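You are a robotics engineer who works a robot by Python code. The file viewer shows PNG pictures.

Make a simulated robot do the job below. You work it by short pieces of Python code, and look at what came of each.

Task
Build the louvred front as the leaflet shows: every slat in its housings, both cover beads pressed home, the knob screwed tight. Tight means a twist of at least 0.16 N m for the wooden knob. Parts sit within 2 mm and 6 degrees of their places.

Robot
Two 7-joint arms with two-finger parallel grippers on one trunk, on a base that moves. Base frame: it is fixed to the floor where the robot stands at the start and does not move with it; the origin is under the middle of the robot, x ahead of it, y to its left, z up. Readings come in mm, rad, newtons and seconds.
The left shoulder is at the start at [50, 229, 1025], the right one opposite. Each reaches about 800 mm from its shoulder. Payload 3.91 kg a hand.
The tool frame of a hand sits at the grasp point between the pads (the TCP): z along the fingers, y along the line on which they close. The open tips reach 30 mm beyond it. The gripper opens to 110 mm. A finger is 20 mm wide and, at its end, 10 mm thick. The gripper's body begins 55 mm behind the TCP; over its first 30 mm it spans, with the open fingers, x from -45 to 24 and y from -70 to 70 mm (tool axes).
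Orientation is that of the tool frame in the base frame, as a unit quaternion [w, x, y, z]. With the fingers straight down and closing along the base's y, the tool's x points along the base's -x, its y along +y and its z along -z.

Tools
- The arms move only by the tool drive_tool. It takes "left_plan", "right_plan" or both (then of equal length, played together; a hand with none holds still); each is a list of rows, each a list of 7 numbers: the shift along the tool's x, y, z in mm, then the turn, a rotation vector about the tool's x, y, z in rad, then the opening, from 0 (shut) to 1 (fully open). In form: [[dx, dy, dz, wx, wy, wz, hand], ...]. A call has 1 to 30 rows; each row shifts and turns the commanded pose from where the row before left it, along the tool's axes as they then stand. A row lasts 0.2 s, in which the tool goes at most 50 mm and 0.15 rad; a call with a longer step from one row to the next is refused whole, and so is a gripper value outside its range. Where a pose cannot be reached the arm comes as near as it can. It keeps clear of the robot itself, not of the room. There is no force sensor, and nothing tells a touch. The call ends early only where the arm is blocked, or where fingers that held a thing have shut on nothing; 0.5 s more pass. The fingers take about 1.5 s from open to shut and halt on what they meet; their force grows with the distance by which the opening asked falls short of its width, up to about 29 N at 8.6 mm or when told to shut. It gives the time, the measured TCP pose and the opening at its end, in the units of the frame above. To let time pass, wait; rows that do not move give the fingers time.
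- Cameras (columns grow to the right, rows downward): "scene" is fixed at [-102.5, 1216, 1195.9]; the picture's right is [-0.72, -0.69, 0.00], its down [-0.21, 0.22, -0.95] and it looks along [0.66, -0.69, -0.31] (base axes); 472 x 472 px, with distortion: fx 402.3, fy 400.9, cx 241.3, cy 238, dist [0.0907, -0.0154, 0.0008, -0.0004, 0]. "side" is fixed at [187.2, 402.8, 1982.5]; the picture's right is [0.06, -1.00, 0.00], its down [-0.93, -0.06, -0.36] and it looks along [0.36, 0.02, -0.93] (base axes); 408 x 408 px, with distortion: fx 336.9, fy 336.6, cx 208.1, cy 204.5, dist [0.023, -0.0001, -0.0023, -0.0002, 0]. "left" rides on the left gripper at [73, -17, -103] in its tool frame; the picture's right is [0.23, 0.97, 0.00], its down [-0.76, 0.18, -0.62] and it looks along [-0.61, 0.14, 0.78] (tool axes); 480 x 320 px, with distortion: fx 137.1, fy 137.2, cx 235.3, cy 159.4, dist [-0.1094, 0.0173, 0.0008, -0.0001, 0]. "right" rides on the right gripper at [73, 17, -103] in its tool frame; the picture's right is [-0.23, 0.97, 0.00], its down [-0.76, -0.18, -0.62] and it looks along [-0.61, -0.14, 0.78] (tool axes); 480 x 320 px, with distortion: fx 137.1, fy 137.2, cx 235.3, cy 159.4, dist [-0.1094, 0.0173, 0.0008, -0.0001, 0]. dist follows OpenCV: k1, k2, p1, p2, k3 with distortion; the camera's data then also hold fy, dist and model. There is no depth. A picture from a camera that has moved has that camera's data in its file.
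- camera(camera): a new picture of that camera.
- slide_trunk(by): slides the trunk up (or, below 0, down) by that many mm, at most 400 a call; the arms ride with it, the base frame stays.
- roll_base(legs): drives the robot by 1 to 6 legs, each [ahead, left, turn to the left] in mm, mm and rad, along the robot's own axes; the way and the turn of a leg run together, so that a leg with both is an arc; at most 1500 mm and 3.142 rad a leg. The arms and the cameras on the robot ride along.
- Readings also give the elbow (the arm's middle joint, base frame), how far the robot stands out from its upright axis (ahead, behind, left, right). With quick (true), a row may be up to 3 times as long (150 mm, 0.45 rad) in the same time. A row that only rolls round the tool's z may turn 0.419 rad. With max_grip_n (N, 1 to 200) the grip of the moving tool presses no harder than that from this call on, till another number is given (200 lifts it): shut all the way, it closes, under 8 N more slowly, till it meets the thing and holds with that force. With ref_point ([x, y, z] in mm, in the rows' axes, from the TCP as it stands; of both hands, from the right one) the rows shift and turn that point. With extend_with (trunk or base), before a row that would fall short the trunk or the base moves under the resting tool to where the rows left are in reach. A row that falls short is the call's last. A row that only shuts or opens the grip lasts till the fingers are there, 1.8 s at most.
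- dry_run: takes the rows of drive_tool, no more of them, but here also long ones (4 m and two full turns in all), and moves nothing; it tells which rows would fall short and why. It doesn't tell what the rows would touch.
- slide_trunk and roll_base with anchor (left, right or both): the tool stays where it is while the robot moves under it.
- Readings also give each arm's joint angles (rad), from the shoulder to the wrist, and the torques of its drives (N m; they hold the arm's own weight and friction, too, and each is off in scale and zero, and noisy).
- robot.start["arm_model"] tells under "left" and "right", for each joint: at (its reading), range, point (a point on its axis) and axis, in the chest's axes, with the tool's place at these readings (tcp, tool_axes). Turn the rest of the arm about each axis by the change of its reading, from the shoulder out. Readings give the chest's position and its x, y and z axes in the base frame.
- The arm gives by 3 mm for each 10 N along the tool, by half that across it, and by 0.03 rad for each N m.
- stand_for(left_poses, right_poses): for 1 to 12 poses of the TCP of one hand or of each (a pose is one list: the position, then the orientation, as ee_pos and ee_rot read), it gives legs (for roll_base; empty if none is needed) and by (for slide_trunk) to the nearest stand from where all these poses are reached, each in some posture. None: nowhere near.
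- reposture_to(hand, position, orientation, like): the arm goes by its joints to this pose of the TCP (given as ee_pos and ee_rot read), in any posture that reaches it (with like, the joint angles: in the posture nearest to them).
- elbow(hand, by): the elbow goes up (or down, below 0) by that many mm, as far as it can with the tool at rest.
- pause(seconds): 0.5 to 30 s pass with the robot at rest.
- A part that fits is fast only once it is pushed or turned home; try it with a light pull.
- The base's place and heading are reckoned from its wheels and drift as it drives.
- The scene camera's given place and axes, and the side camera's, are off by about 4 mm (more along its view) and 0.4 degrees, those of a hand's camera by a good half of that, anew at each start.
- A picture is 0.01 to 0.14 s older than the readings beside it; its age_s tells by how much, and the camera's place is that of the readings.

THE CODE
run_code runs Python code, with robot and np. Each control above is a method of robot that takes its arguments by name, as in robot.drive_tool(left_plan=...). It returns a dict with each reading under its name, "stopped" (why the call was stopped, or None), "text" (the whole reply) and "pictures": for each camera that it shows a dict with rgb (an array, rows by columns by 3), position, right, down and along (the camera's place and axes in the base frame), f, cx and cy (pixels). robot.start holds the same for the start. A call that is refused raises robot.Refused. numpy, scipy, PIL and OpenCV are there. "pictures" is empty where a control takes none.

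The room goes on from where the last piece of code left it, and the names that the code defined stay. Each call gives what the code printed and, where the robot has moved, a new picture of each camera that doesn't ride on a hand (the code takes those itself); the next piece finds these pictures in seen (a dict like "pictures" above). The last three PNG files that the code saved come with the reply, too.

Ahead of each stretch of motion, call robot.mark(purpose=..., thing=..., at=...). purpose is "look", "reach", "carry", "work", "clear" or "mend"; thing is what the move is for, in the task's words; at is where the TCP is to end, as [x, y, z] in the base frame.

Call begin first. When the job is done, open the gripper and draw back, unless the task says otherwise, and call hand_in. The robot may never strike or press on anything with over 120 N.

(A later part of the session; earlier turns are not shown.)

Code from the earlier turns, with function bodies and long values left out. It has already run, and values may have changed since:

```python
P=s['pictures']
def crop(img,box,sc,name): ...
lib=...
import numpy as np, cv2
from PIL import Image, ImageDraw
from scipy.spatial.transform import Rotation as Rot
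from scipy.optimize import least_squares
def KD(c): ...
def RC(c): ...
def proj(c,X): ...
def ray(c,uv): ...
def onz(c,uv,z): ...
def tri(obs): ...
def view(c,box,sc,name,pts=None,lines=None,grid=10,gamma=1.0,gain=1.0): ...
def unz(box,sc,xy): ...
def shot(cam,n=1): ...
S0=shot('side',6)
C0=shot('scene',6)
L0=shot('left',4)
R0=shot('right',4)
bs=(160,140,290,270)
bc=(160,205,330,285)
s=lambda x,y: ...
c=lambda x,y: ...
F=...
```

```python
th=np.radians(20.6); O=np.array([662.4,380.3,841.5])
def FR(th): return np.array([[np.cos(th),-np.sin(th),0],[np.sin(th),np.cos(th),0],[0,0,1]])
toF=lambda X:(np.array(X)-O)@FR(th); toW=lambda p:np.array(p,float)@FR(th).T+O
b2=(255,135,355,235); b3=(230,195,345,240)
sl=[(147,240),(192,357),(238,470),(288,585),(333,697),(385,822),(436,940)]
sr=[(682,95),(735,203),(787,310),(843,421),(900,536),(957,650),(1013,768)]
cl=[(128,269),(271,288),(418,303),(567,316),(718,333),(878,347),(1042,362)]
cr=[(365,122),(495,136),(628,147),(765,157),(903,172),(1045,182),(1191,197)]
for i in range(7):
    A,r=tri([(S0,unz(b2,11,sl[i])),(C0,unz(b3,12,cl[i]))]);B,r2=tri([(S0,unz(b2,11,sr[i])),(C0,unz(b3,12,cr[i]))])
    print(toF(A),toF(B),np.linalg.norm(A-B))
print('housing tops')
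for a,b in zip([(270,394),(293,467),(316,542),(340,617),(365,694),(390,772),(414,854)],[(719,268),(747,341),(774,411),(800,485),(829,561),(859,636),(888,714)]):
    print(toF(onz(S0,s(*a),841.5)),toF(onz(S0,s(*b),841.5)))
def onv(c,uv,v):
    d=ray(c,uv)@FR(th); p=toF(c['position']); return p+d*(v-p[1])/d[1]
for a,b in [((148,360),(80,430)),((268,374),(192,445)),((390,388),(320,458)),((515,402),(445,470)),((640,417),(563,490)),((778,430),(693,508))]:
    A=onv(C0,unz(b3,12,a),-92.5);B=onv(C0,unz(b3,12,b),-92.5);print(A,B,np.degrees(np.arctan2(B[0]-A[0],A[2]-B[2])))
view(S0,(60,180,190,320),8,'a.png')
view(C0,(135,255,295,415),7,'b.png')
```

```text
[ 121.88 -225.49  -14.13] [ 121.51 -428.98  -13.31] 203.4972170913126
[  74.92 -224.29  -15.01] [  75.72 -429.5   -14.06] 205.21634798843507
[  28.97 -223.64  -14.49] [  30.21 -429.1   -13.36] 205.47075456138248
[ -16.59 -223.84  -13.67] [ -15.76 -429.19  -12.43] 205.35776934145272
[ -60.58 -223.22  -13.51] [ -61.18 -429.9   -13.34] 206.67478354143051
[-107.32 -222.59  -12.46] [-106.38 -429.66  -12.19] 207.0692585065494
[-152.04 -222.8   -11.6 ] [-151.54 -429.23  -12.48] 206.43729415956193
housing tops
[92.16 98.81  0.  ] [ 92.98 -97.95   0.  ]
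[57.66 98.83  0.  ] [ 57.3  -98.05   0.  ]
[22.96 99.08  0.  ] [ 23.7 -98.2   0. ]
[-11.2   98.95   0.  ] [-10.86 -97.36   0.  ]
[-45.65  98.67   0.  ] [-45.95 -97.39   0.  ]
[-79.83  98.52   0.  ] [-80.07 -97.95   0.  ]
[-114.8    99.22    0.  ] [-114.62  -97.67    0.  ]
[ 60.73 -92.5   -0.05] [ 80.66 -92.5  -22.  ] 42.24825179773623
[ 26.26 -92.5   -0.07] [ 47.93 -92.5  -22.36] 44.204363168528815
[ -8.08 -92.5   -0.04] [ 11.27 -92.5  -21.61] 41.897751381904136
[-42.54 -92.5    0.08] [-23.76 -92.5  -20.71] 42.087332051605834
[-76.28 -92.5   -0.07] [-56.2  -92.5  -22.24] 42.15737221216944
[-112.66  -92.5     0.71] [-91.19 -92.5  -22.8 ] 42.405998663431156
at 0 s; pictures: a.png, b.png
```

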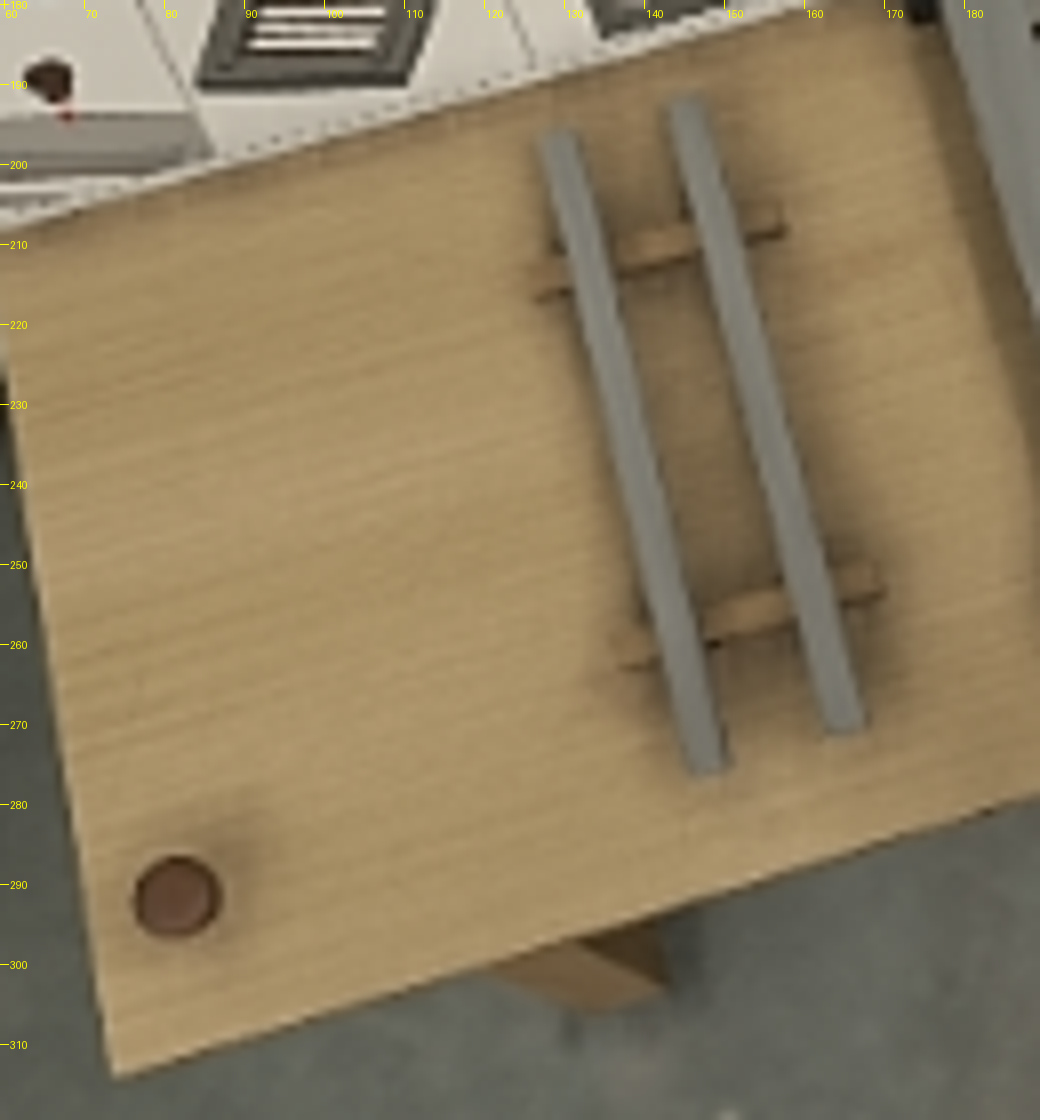

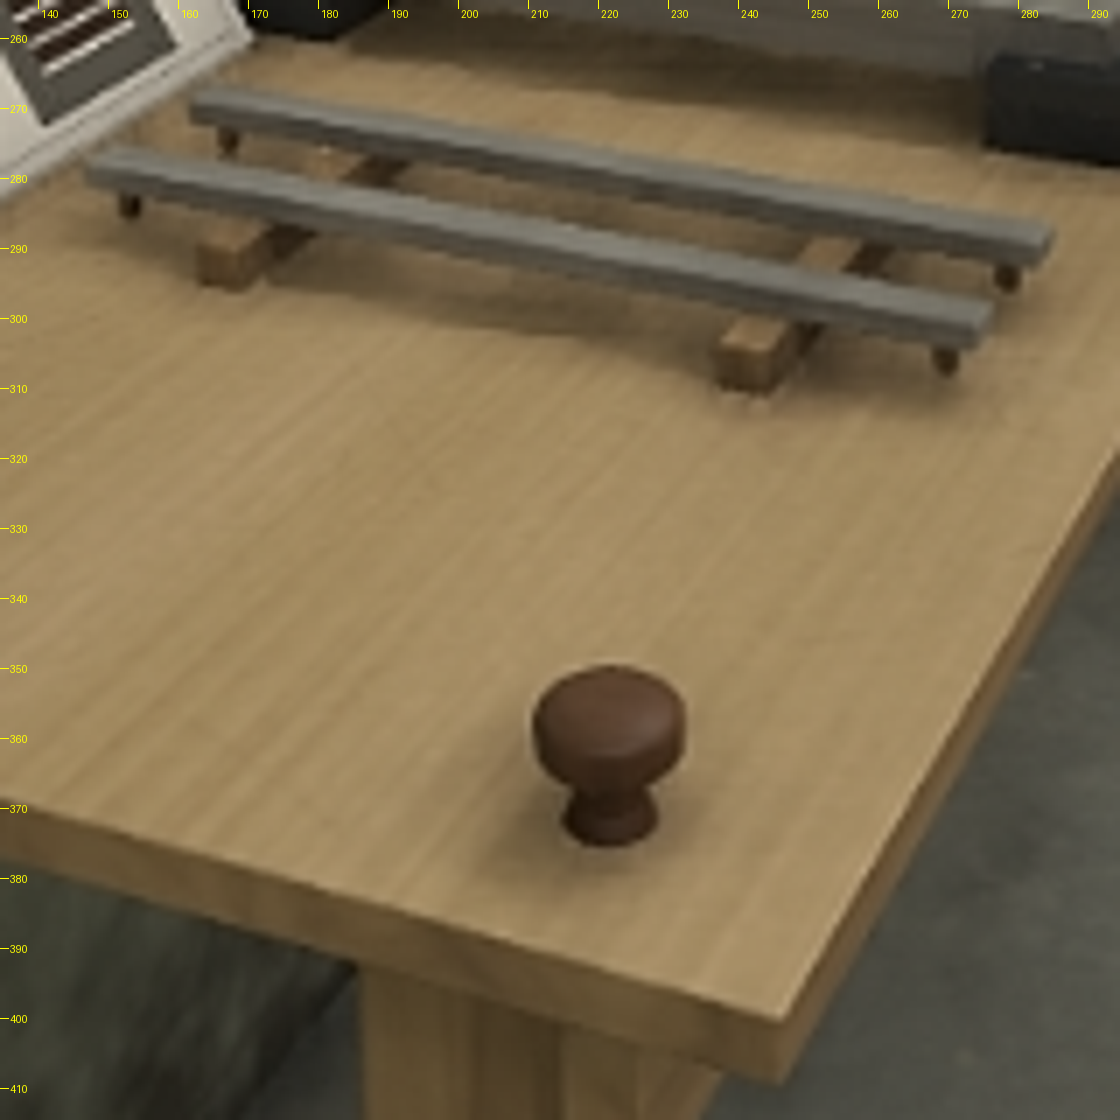

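```python
b4=(60,180,190,320); b5=(135,255,295,415)
s4=lambda x,y:unz(b4,8,(x,y)); c5=lambda x,y:unz(b5,7,(x,y))
for k,(a,b) in {'tablecorner':(s4(113,1077),c5(781,1018)),'knobtop':(s4(175,897),c5(609,706)),'b1near':(s4(847,731),c5(1045,231)),'b1far':(s4(684,97),c5(208,92)),'b2near':(s4(709,772),c5(985,314)),'b2far':(s4(558,130),c5(106,156))}.items():
    X,r=tri([(S0,a),(C0,b)]); print(k,X,toF(X),r)
for k,(a,b) in {'leafTR':((147,104.5),(116.3,160.5)),'leafBR':((167.5,178.3),(170.5,260.3)),'leafBL':((58,208.5),(42,339))}.items():
    X,r=tri([(S0,a),(C0,b)]); print(k,X,toF(X),r)
print('table edge',[toF(onz(S0,p,795)) for p in [(221,270),(289.5,248),(354.5,228)]])
print('table back',[toF(onz(S0,p,795)) for p in [(157,130),(300,93),(407,66)]])
# rectified leaflet
TL=None
def rect(c,p0,ex,ey,w,h,res):
    xs,ys=np.meshgrid(np.arange(0,w,res),np.arange(0,h,res))
    X=p0+xs[...,None]*ex+ys[...,None]*ey
    q=proj(c,X.reshape(-1,3)).reshape(xs.shape+(2,)).astype(np.float32)
    return cv2.remap(np.asarray(c['rgb'],np.float32),q[...,0],q[...,1],cv2.INTER_CUBIC).clip(0,255).astype(np.uint8)
TRp=tri([(S0,(147,104.5)),(C0,(116.3,160.5))])[0];BR=tri([(S0,(167.5,178.3)),(C0,(170.5,260.3))])[0];BL=tri([(S0,(58,208.5)),(C0,(42,339))])[0]
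ex=(BR-BL);w=np.linalg.norm(ex);ex/=w;ey=BR-TRp;h=np.linalg.norm(ey);ey/=h
Image.fromarray(rect(C0,TRp-ex*w,ex,ey,w,h,.3)).save('a.png')
view(C0,(180,215,230,245),24,'b.png')
view(C0,(330,30,472,190),7,'c.png',gamma=.7)
```

```text
tablecorner [229.62 856.89 791.88] [-237.43  598.38  -49.62] [array([0.02, 0.04]), array([-0.11, -0.04])]
knobtop [301.66 835.59 821.19] [-177.48  553.1   -20.31] [array([-0.09, -0.16]), array([0.36, 0.13])]
b1near [388.33 563.03 819.33] [-192.25  267.47  -22.17] [array([-0.09, -0.19]), array([0.32, 0.1 ])]
b1far [679.78 671.66 817.41] [118.78 266.61 -24.09] [array([0.02, 0.02]), array([-0.04, -0.02])]
b2near [367.05 619.89 818.48] [-192.17  328.18  -23.02] [array([-0.04, -0.08]), array([0.15, 0.04])]
b2far [659.36 728.26 816.74] [119.59 326.78 -24.76] [array([0.06, 0.07]), array([-0.13, -0.05])]
leafTR [ 891.88  650.96 1059.9 ] [310.04 172.61 218.4 ] [array([-0.37, -0.39]), array([0.59, 0.34])]
leafBR [751.9  597.66 796.53] [160.25 171.97 -44.97] [array([-0.25, -0.33]), array([0.55, 0.22])]
leafBL [599.62 992.36 797.4 ] [156.58 595.02 -44.1 ] [array([-0.22, -0.2 ]), array([0.6 , 0.21])]
table edge [array([-242.22,   81.21,  -46.5 ]), array([-238.95, -178.76,  -46.5 ]), array([-238.54, -434.44,  -46.5 ])]
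table back [array([386.02, 157.16, -46.5 ]), array([ 386.38, -479.19,  -46.5 ]), array([ 379.8 , -985.69,  -46.5 ])]
at 0 s; pictures: a.png, b.png, c.png
```

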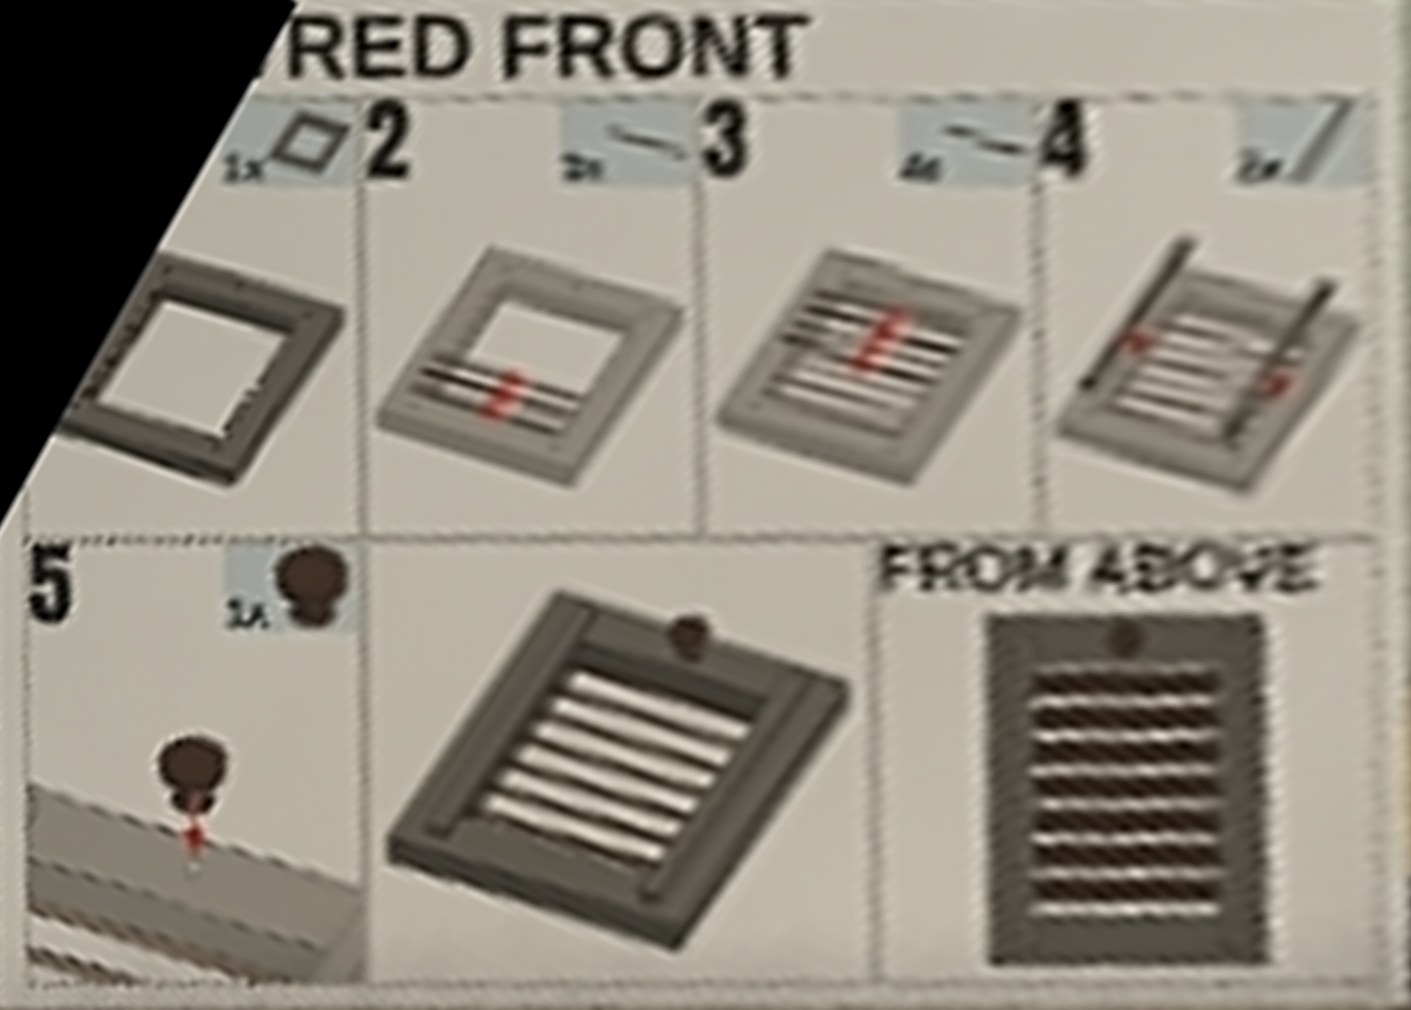

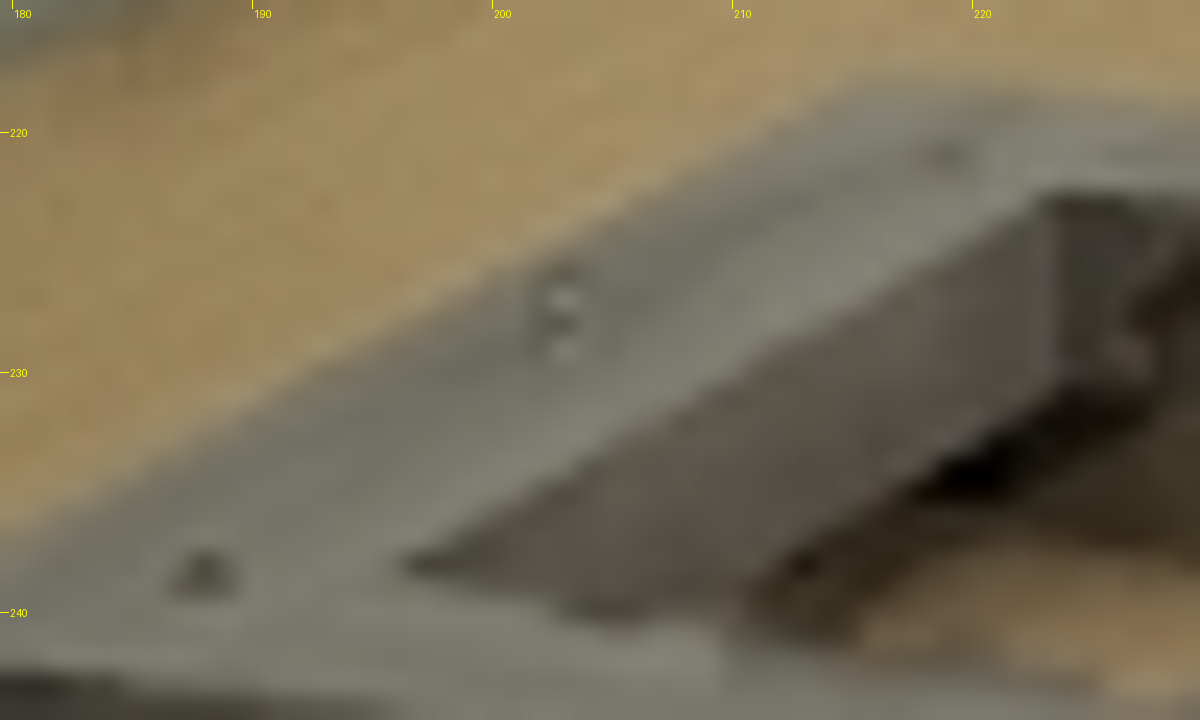

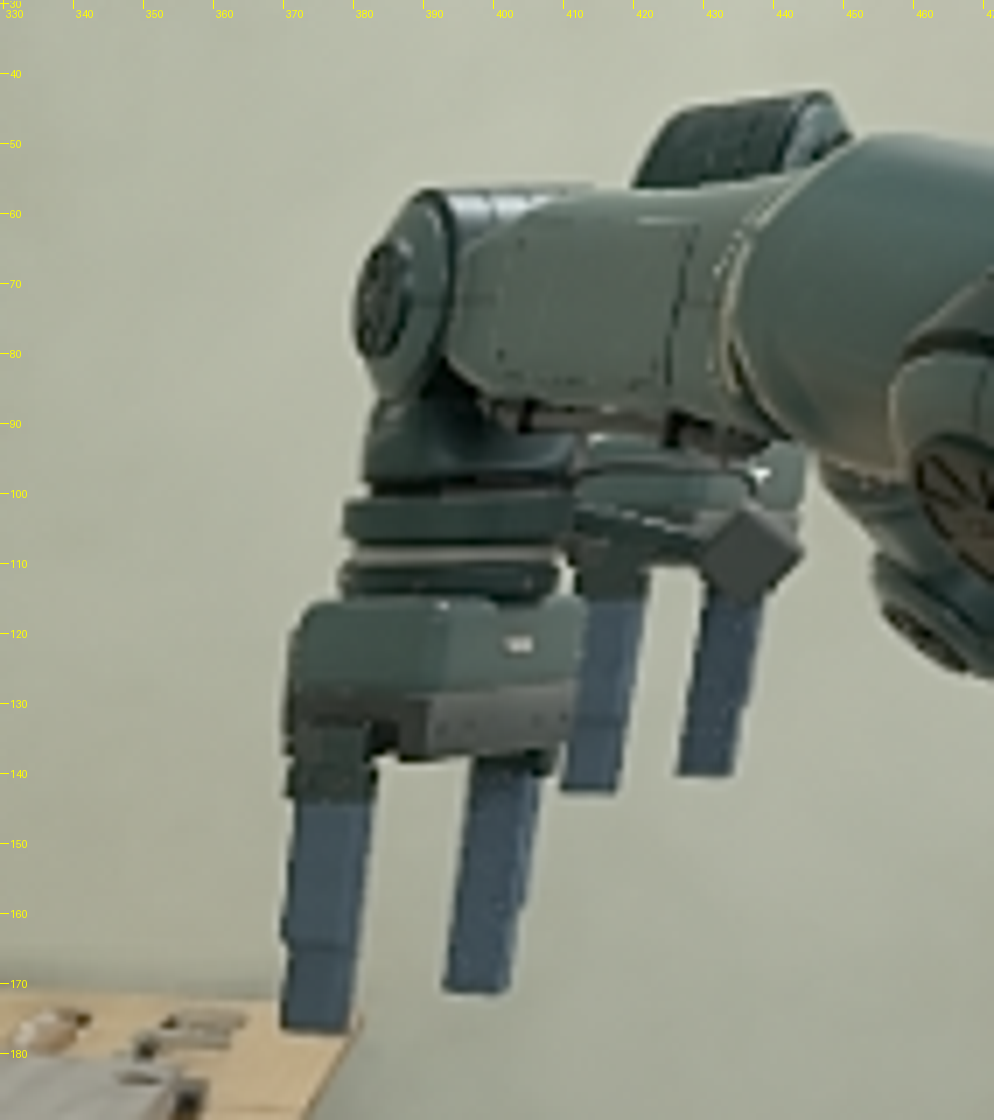

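```python
for k,cc in (('left',L0),('right',R0)): print(P[k]['position'],cc['position'],P[k]['along']*100,cc['along']*100)
lib2=r'''
AM=robot.start['arm_model']
def fk(h,q,allp=False):
    m=AM[h]; R=np.eye(3); t=np.zeros(3); pts=[]
    for i in range(7):
        a=np.array(m['axis'][i]); a=a/np.linalg.norm(a); p=np.array(m['point'][i])
        pts.append(R@p+t)
        Ri=Rot.from_rotvec(a*(q[i]-m['at'][i])).as_matrix()
        t=t+R@(p-Ri@p); R=R@Ri
    out=(R@np.array(m['tcp'])+t, R@np.array(m['tool_axes']).T)
    return out+(np.array(pts),) if allp else out
def ik(h,p,R,q0,w=0.5):
    rg=np.array(AM[h]['range']); q0=np.clip(q0,rg[:,0]+.031,rg[:,1]-.031)
    def f(q):
        pp,RR=fk(h,q); return np.r_[pp-p,300*Rot.from_matrix(RR@R.T).as_rotvec(),w*(q-q0)]
    r=least_squares(f,q0,bounds=(rg[:,0]+.03,rg[:,1]-.03)); return r.x,np.linalg.norm(r.fun[:6])
def q2R(q): return Rot.from_quat([q[1],q[2],q[3],q[0]]).as_matrix()
def R2q(R):
    q=Rot.from_matrix(R).as_quat(); return [q[3],q[0],q[1],q[2]]
def Rxz(x,z):
    x=np.array(x,float);z=np.array(z,float);z/=np.linalg.norm(z);x=x-z*(x@z);x/=np.linalg.norm(x);return np.stack([x,np.cross(z,x),z],1)
'''
open('lib2.py','w').write(lib2); exec(lib2)
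def simpath(h,base,poses,zc=1024.4,q=None):
    q=np.array(AM[h]['at']) if q is None else q; p0,Ra=fk(h,q)
    for name,p,R in poses:
        p=np.array(p,float)-np.array([base[0],base[1],zc-841.5])
        rv=Rot.from_matrix(R@Ra.T).as_rotvec()
        for t in np.linspace(0,1,7)[1:]:
            q,e=ik(h,p0+(p-p0)*t,Rot.from_rotvec(rv*t).as_matrix()@Ra,q)
        p0,Ra=p,R
        print('  ',name,q,round(e,1),'elbow',fk(h,q,True)[2][3]+np.array([base[0],base[1],zc-841.5]))
    return q
al=np.radians(42); dz=[np.sin(al),0,-np.cos(al)]
for sg in (1,-1):
  for base in [(-470,30)]:
    print(sg,base)
    Rv=Rxz([0,sg,0],[0,0,-1]);Rt=Rxz([0,sg,0],dz)
    simpath('right',base,[('rack0',(-152,-326,5),Rv),('h0',(-135,0,20),Rt),('rack3',(-16,-326,5),Rv),('h3',(-25,0,15),Rt),('rack6',(122,-326,5),Rv),('h6',(80,0,15),Rt)])
Rv=Rxz([-1,0,0],[0,0,-1])
simpath('left',base,[('b1',(-36,267,0),Rv),('p1',(0,-101,30),Rv),('b2',(-36,327,0),Rv),('p2',(0,101,30),Rv),('knob',(-177,553,-10),Rv),('stud',(149,0,40),Rv)])
view(S0,(140,250,408,408),5,'a.png',gamma=.7)
```

```text
[ 238.6  259.7 1179.8] [ 238.6  259.7 1179.8] [ 60.71  14.12 -78.19] [ 60.71  14.12 -78.19]
[ 277.7   -6.5 1234.2] [ 277.7   -6.5 1234.2] [ 60.68 -14.15 -78.21] [ 60.68 -14.15 -78.21]
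1 (-470, 30)
   rack0 [ 1.7   1.54 -1.65  2.26 -1.54  1.6  -0.85] 0.0 elbow [-390.96 -508.27  185.01]
   h0 [ 2.11  0.12 -2.01  2.41 -2.05  1.42  0.8 ] 0.0 elbow [-150.37 -217.66  336.02]
   rack3 [ 2.16  1.06 -2.31  1.74 -1.33  1.32 -1.02] 0.0 elbow [-275.36 -461.76  263.72]
   h3 [ 2.    0.27 -2.06  2.11 -2.14  1.27  0.44] 0.0 elbow [-139.76 -263.66  300.29]
   rack6 [ 1.8   0.67 -2.03  0.98 -1.25  1.42 -1.33] 0.0 elbow [-171.59 -378.63  233.11]
   h6 [ 1.87  0.28 -2.01  1.74 -2.13  1.14  0.11] 0.0 elbow [-128.4  -268.6   264.28]
-1 (-470, 30)
   rack0 [ 1.34  1.03 -1.21  2.48 -1.52  1.98 -2.97] 169.5 elbow [-246.72 -454.76  150.38]
   h0 [ 2.33  0.   -2.13  2.41 -1.99  1.19 -2.23] 0.0 elbow [-187.28 -182.64  388.01]
   rack3 [ 2.21  0.8  -2.54  2.26 -1.93  1.07 -2.97] 188.1 elbow [-229.9  -413.15  303.31]
   h3 [ 2.29  0.06 -2.33  2.11 -2.04  0.95 -2.5 ] 0.0 elbow [-178.09 -201.61  377.75]
   rack6 [ 2.08  0.68 -2.54  1.9  -2.04  0.83 -2.97] 228.7 elbow [-195.9  -385.91  289.38]
   h6 [ 2.23 -0.   -2.47  1.74 -1.89  0.71 -2.78] 0.0 elbow [-166.04 -185.03  361.23]
   b1 [-0.79  2.5   0.55  1.91 -1.07  0.98 -2.35] 0.0 elbow [-226.72  436.72  348.91]
   p1 [-1.12  2.54  1.25  2.   -1.28  1.03 -1.83] 218.8 elbow [-178.    419.98  292.53]
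   b2 [-1.05  2.12  0.94  1.89 -1.37  1.32 -2.38] 0.0 elbow [-260.65  514.29  259.92]
   p2 [-1.12  2.54  1.16  1.85 -1.26  1.24 -2.01] 61.1 elbow [-177.59  420.51  290.83]
   knob [-1.12  1.31  1.21  1.96 -1.66  1.68 -2.97] 13.7 elbow [-472.58  563.35  149.64]
   stud [-1.12  2.54  1.16  1.69 -1.24  1.07 -2.16] 201.5 elbow [-177.59  420.51  290.84]
at 0 s; pictures: a.png
```

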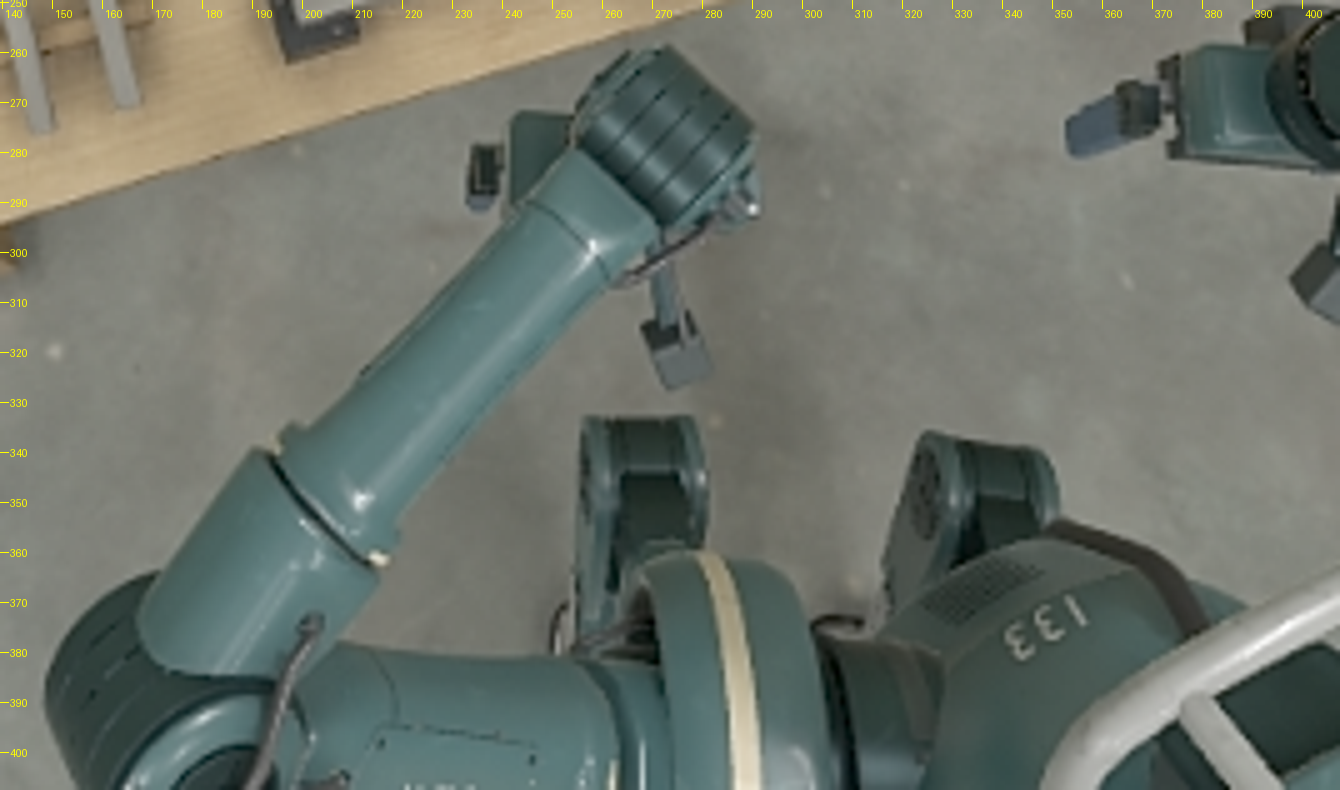

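```python
def relrows(p,R,poses,g=1.0):
    rows=[]
    for pp,RR in poses:
        rows.append([*(R.T@(pp-p)),*Rot.from_matrix(R.T@RR).as_rotvec(),g]); p,R=pp,RR
    return [[float(x) for x in r] for r in rows]
st=robot.start
Rv=Rxz([0,1,0],[0,0,-1]);Rt=Rxz([0,1,0],dz)
seq=[((-152,-326,5),Rv),((-152,-326,70),Rv),((-160,0,50),Rt),((-135,0,20),Rt),((-16,-326,5),Rv),((-25,0,15),Rt),((75,-326,5),Rv),((122,-326,5),Rv),((80,0,15),Rt)]
for base in [(-470,30,0),(-470,-50,0),(-470,-50,100),(-470,-50,180),(-530,-50,100),(-470,120,100)]:
    off=np.array([base[0],base[1],base[2]-841.5])
    r=robot.dry_run(right_plan=relrows(np.array(st['right_ee_pos']),q2R(st['right_ee_rot']),[(np.array(p)-off,R) for p,R in seq],.2))
    print(base,r['text'])
r=robot.stand_for(right_poses=[[*map(float,toW(p)),*map(float,R2q(FR(th)@R))] for p,R in seq]);print(r['text'])
```

```text
(-470, 30, 0) right hand would fall short: row 3, 4, 5 (row 3: joint 4 at its end (1 is at the shoulder); short by 210.0 mm and 0.471 rad; another posture of the arm reaches the last pose; with extend_with the robot looks for a place from which the rows are in reach)
(-470, -50, 0) every row is in reach
(-470, -50, 100) every row is in reach
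(-470, -50, 180) every row is in reach
(-530, -50, 100) every row is in reach
(-470, 120, 100) right hand would fall short: row 3, 4, 5 (row 3: joint 4 at its end (1 is at the shoulder); short by 190.0 mm and 0.436 rad; another posture of the arm reaches the last pose; with extend_with the robot looks for a place from which the rows are in reach)
legs: [[225.0, 150.0, 0.0], [0.0, 0.0, 0.524]]
by: 0.0
at 0 s; pictures: scene, side
```

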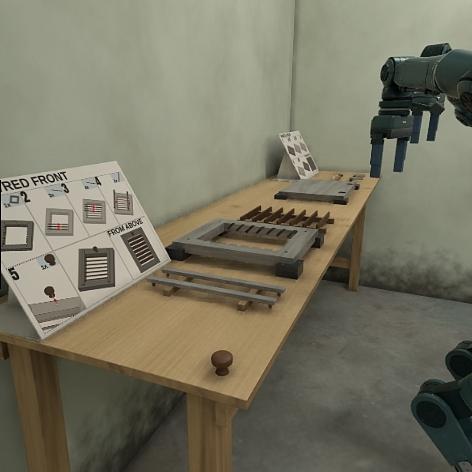

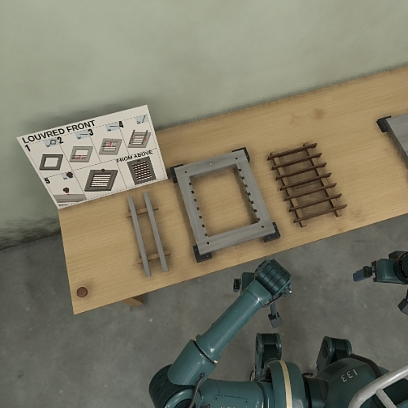

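```python
print('knee',tri([(S0,(267,340)),(C0,(428,405))]))
tgt=toW((-490,-60,0))[:2]; x0,y0,h0=st['robot x, y, heading']; a=th-h0
d=FR(h0)[:2,:2].T@(tgt-np.array([x0,y0]))
V=np.array([[np.sin(a)/a,-(1-np.cos(a))/a],[(1-np.cos(a))/a,np.sin(a)/a]])
leg=np.linalg.solve(V,d);print(leg,a)
robot.mark(purpose='reach',thing='slat',at=[float(x) for x in toW((-139,-83,390))])
r=robot.roll_base(legs=[[float(leg[0]),float(leg[1]),float(a)]]);print(r['text'])
R1=shot('right',3);L1=shot('left',3);R1['st']=r;L1['st']=r
r=robot.slide_trunk(by=100);print(r['text']);last=r
R2=shot('right',3);L2=shot('left',3);R2['st']=r;L2['st']=r
view(R1,(0,0,480,320),3,'a.png',grid=20)
```

```text
knee (array([187.56, 142.66, 380.71]), [array([0.13, 0.44]), array([-0.72, -0.2 ])])
[252.3  110.77] 0.3615378259108319
time: 2.2
left_ee_pos: [412.9, 520.5, 1077.1]
left_ee_rot: [0.001, -0.183, 0.983, 0.001]
left_width: 109.9
left_joint angles: [-0.061, 2.248, 0.607, 2.016, -0.742, 1.658, -2.419]
left_joint torques: [5.93, 6.17, 4.01, -3.52, 0.01, -0.01, -0.03]
left_elbow: [131.1, 609.2, 1225.9]
right_ee_pos: [558.2, 254.3, 1130.6]
right_ee_rot: [0.0, -0.181, 0.983, -0.001]
right_width: 110.0
right_joint angles: [2.1, 0.253, -1.239, 1.52, -1.028, 2.011, -1.662]
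right_joint torques: [16.26, 1.58, 7.44, -2.47, 0.02, -0.06, -0.15]
right_elbow: [612.4, -8.7, 1182.6]
trunk travel left (down, up): [-245.0, 258.0]
robot x, y, heading: [223.2, 153.1, 0.366]
stands out: [397.0, 295.0, 538.0, 354.0]
chest position: [221.9, 150.6, 1024.8]
chest axes: [[0.9338, 0.3579, -0.0003], [-0.3579, 0.9338, -0.0002], [0.0002, 0.0003, 1.0]]
time: 4.0
left_ee_pos: [414.3, 521.4, 1175.6]
left_ee_rot: [0.001, -0.183, 0.983, 0.001]
left_width: 109.9
left_joint angles: [-0.059, 2.246, 0.606, 2.016, -0.742, 1.658, -2.419]
left_joint torques: [6.36, 6.27, 4.26, -3.8, 0.11, 0.1, -0.07]
left_elbow: [131.2, 612.2, 1328.2]
right_ee_pos: [559.3, 254.3, 1231.2]
right_ee_rot: [0.0, -0.181, 0.983, -0.001]
right_width: 110.0
right_joint angles: [2.098, 0.253, -1.236, 1.52, -1.03, 2.011, -1.66]
right_joint torques: [17.11, 0.7, 7.67, -2.99, 0.18, 0.04, -0.17]
right_elbow: [615.1, -9.1, 1287.1]
trunk travel left (down, up): [-345.0, 158.0]
robot x, y, heading: [223.6, 153.5, 0.366]
stands out: [397.0, 295.0, 538.0, 355.0]
chest position: [221.7, 150.7, 1124.0]
chest axes: [[0.9337, 0.3581, -0.0002], [-0.3581, 0.9337, -0.0001], [0.0001, 0.0001, 1.0]]
at 4 s; pictures: scene, side, a.png
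```

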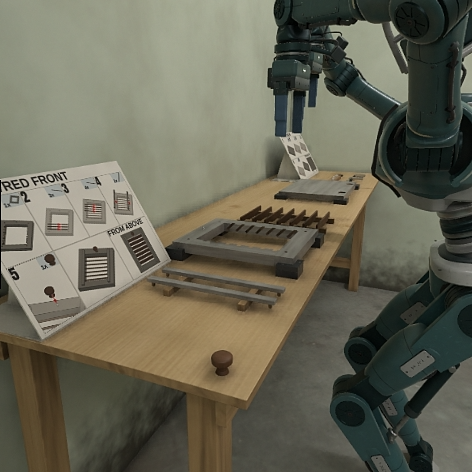

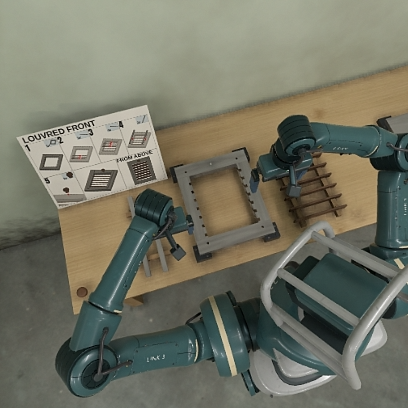

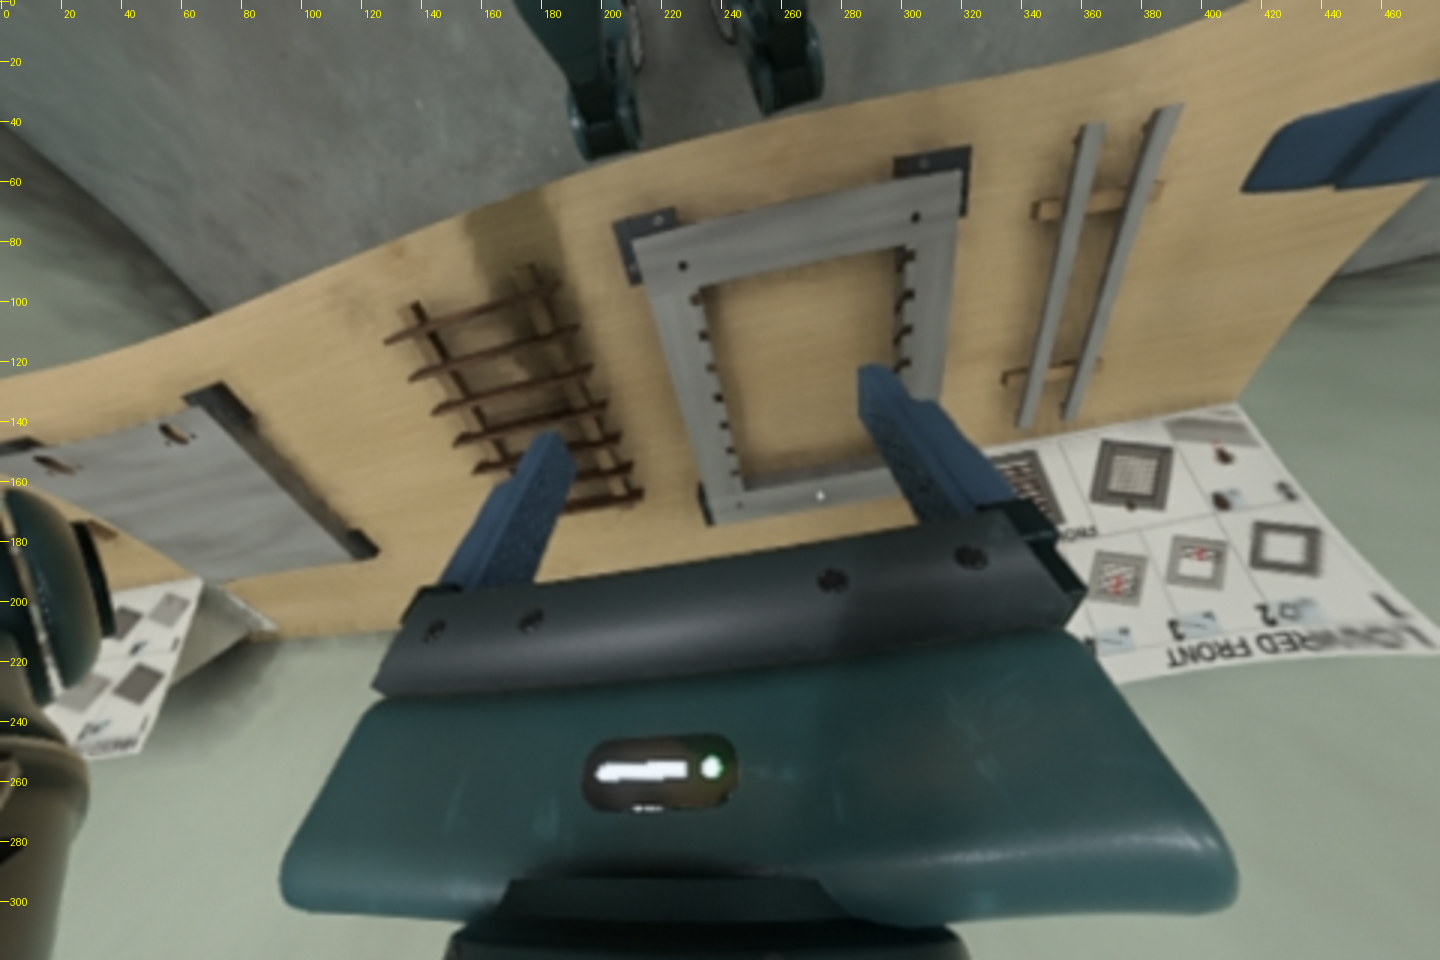

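```python
def rectl(a,b,z=0,c=(0,0)): return np.array([[-a,-b,z],[a,-b,z],[a,b,z],[-a,b,z],[-a,-b,z]],float)+np.array([c[0],c[1],0])
RU=[-152+45.6*i for i in range(7)]
def model_lines():
    L=[rectl(174,139),rectl(122.7,92.5)]+[np.array([[u,-223,-13],[u,-429,-13]]) for u in RU]+[rectl(155.5,9,-23,(-36.5,267)),rectl(155.5,9,-23,(-36.5,327.5))]
    return [toW(l) for l in L]
holes=[toW((a*144.5,b*101,0)) for a in(-1,1) for b in (-1,1)]
view(R1,(120,30,400,190),5,'a.png',pts=holes,lines=model_lines())
view(R2,(120,30,400,190),5,'b.png',pts=holes,lines=model_lines())
view(L1,(20,10,420,200),3.6,'c.png',pts=holes,lines=model_lines())
```

```text
at 4 s; pictures: a.png, b.png, c.png
```

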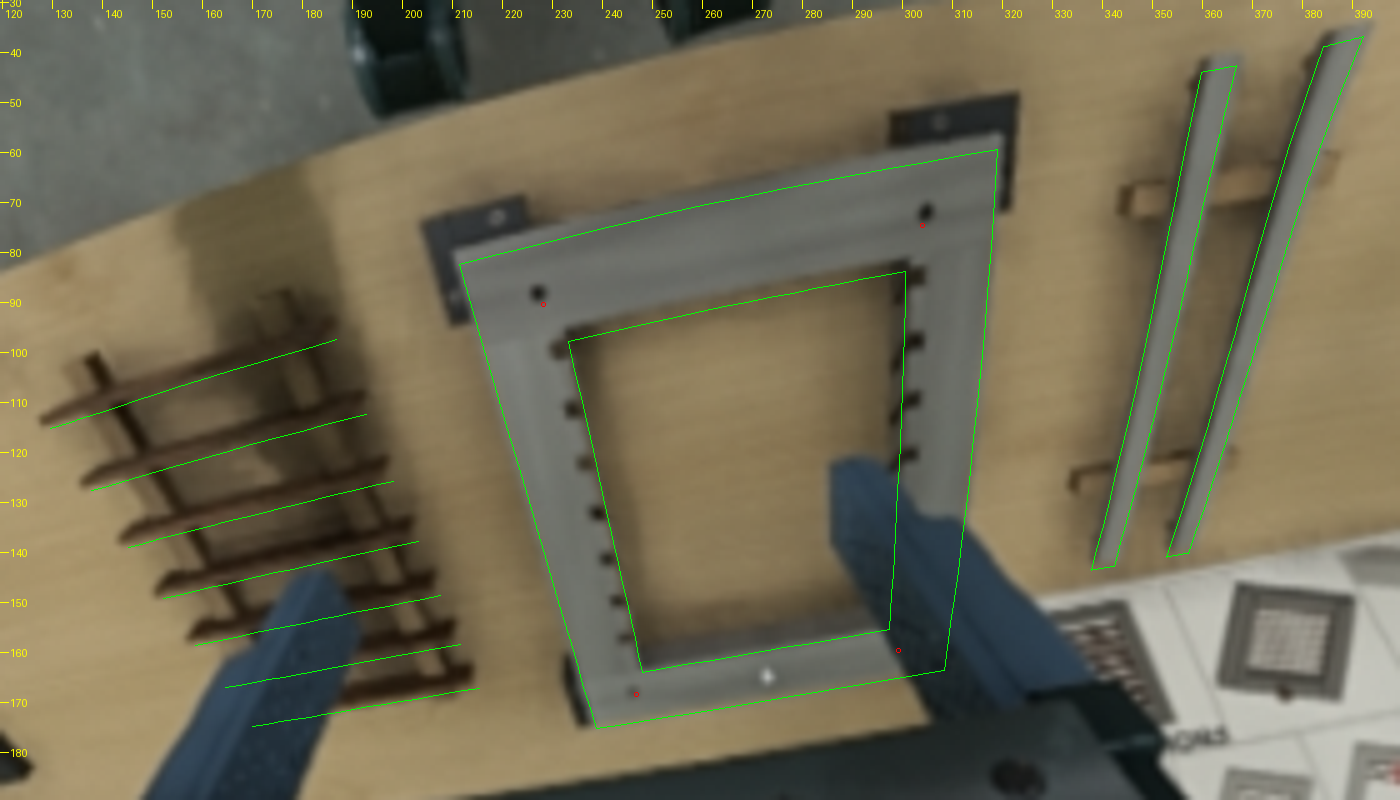

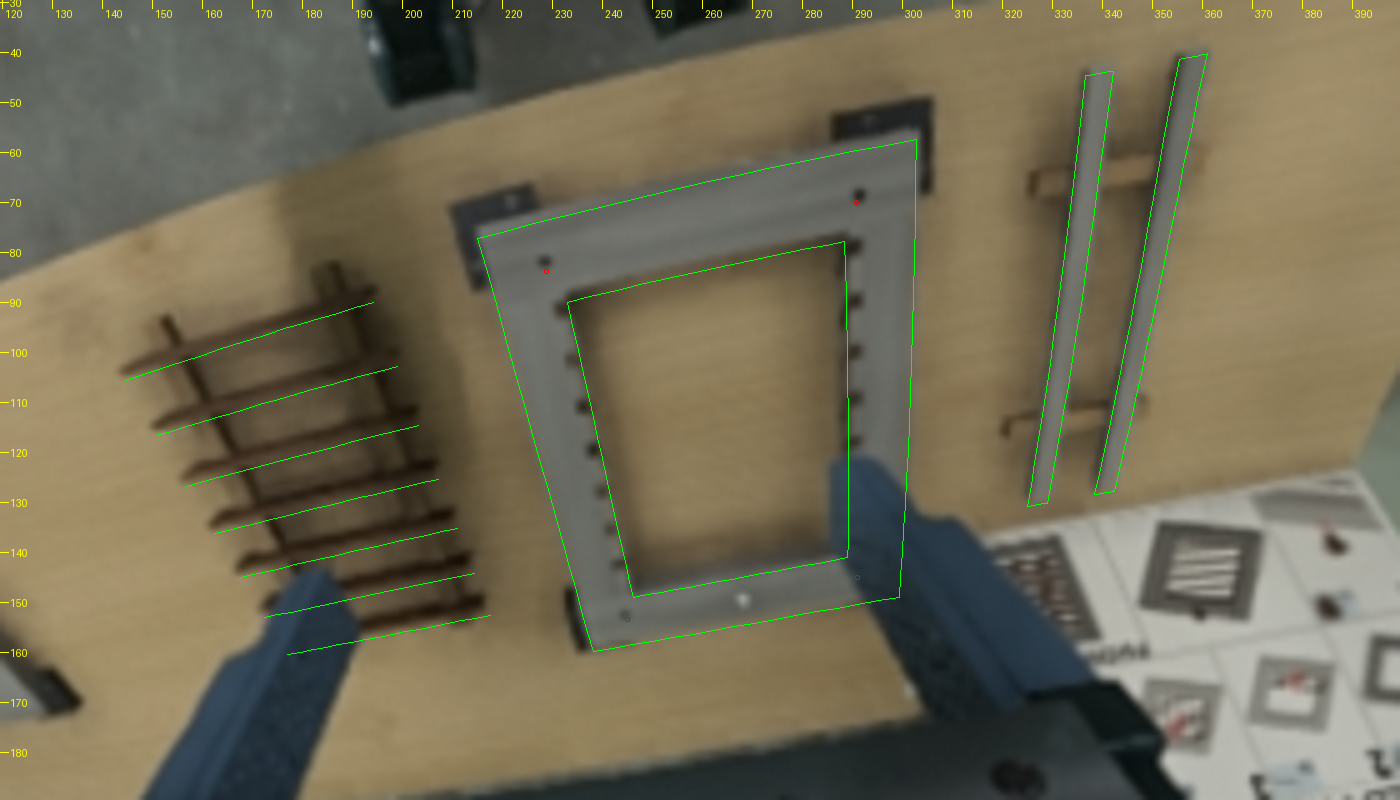

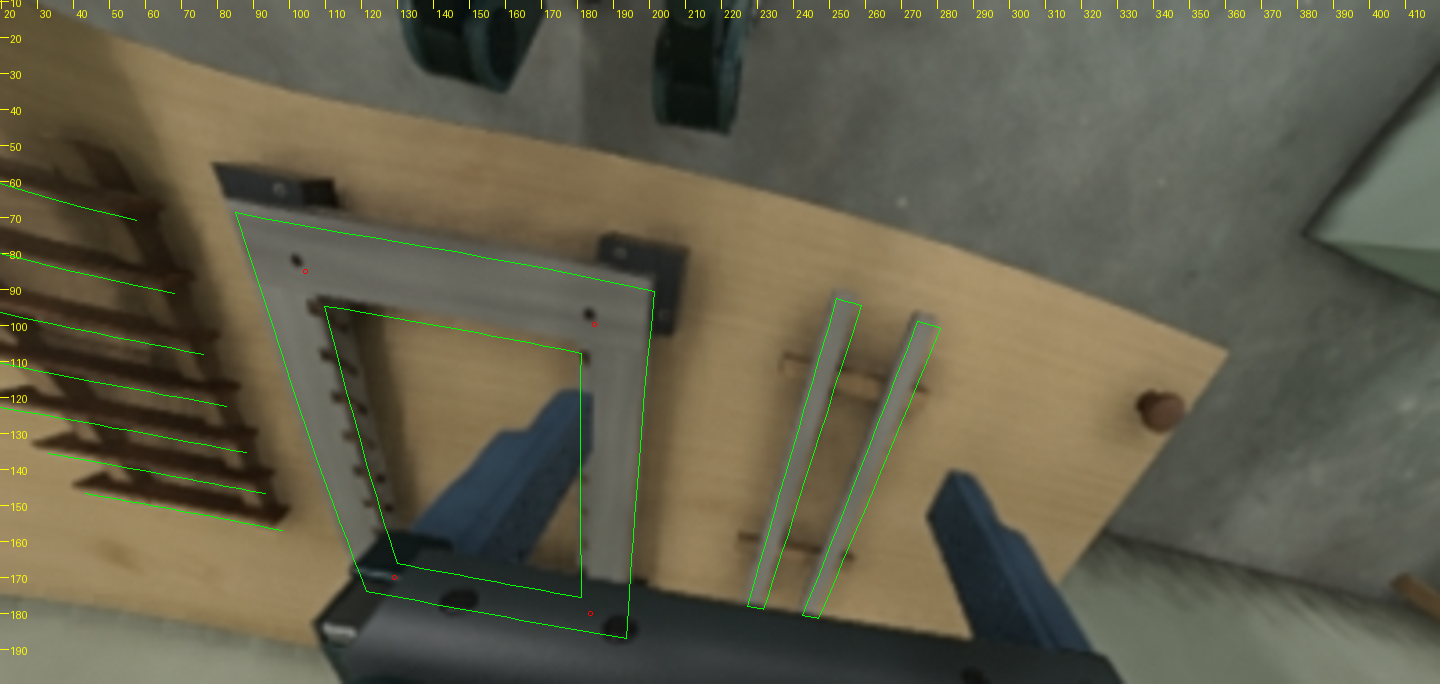

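```python
lib3=r'''
from scipy.spatial.transform import Slerp
def meas(r,h): return np.array(r[h+'_ee_pos'],float),q2R(r[h+'_ee_rot'])
def plan(h,wps,blend=1,start=None,g0=None):
    # wps: list of (p,R,g,n) in base frame; n rows (None: auto); corners rounded by a short moving average
    p,R=CMD[h] if start is None else start; g=GR[h] if g0 is None else g0
    Ps=[p];Rs=[R];Gs=[g]
    for w in wps:
        pp,RR,gg,n=w; pp=np.array(pp,float); gg=g if gg is None else gg; RR=R if RR is None else RR
        rv=Rot.from_matrix(RR@R.T).as_rotvec()
        m=int(max(1,np.ceil(np.linalg.norm(pp-p)/45),np.ceil(np.linalg.norm(rv)/.135)))
        n=m if n is None else max(n,m)
        for t in np.arange(1,n+1)/n:
            Ps.append(p+(pp-p)*t);Rs.append(Rot.from_rotvec(rv*t).as_matrix()@R);Gs.append(g+(gg-g)*t)
        p,R,g=pp,RR,gg
    for _ in range(blend):
        Ps=[Ps[0]]+[(a+b)/2 for a,b in zip(Ps,Ps[1:])]+[Ps[-1]]
        Rs=[Rs[0]]+[Rot.from_matrix(np.array([a,b])).mean().as_matrix() for a,b in zip(Rs,Rs[1:])]+[Rs[-1]]
        Gs=Gs+[Gs[-1]]
    rows=[[float(x) for x in (*(Rs[i].T@(Ps[i+1]-Ps[i])),*Rot.from_matrix(Rs[i].T@Rs[i+1]).as_rotvec(),np.clip(Gs[i+1],0,1))] for i in range(len(Ps)-1)]
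    return rows,(p,R),g
def report(r,h):
    p,R=meas(r,h); pc,Rc=CMD[h]
    print(h,'t',r['time'],'F',toF(p),'err',(p-pc)@FR(th),'mrad',1000*Rot.from_matrix(R@Rc.T).as_rotvec()@FR(th),'w',r[h+'_width'],'stop',r['stopped'])
    print('   q',r[h+'_joint angles'],'tq',r[h+'_joint torques'],'chest',r['chest position'])
    ex=[l for l in r['text'].split('\n') if not l.startswith(('time','left_','right_','trunk travel','robot x','stands out','chest'))]
    if ex: print('   ',ex)
def go(h,wps,blend=1,**kw):
    global last
    rows,end,g=plan(h,wps,blend)
    assert len(rows)<=30,len(rows)
    r=robot.drive_tool(**{h+'_plan':rows},**kw); CMD[h]=end; GR[h]=g; last=r; LOG.append((h,end,r)); report(r,h); return r
def grip(h,g,**kw):
    global last
    r=robot.drive_tool(**{h+'_plan':[[0,0,0,0,0,0,float(g)]]},**kw); GR[h]=g; last=r; LOG.append((h,CMD[h],r)); report(r,h); return r
def snap(h,n=3):
    c=shot(h,n); c['st']=last; c['cmd']=CMD[h]; c['h']=h; PICS.append(c); return c
def mark(purpose,thing,p): robot.mark(purpose=purpose,thing=thing,at=[float(x) for x in p])
'''
open('lib3.py','w').write(lib3); exec(lib3)
CMD={h:meas(last,h) for h in('left','right')};GR={'left':1.,'right':1.};LOG=[];PICS=[]
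O=toW((-6,0,0))
p=toW((-152,-328,55))
mark('reach','slat',p)
r=go('right',[(p,FR(th)@Rv,.27,13)],blend=2)
print(r['pictures'].keys())
R3=snap('right')
view(R3,(0,0,480,320),3,'a.png',grid=20,lines=model_lines())
```

```text
right t 7.4 F [-152.8  -328.11   54.1 ] err [-0.8  -0.11 -0.9 ] mrad [ 7.84 -4.3   3.08] w 29.9 stop None
   q [1.812, 1.236, -1.991, 2.295, -1.639, 1.367, -0.52] tq [11.46, -0.95, 7.74, 0.36, -0.1, -0.04, -0.13] chest [221.6, 150.5, 1123.9]
    ["right joints allow a turn about the tool's z of: [3.491, -2.443]"]
dict_keys([])
at 7 s; pictures: scene, side, a.png
```

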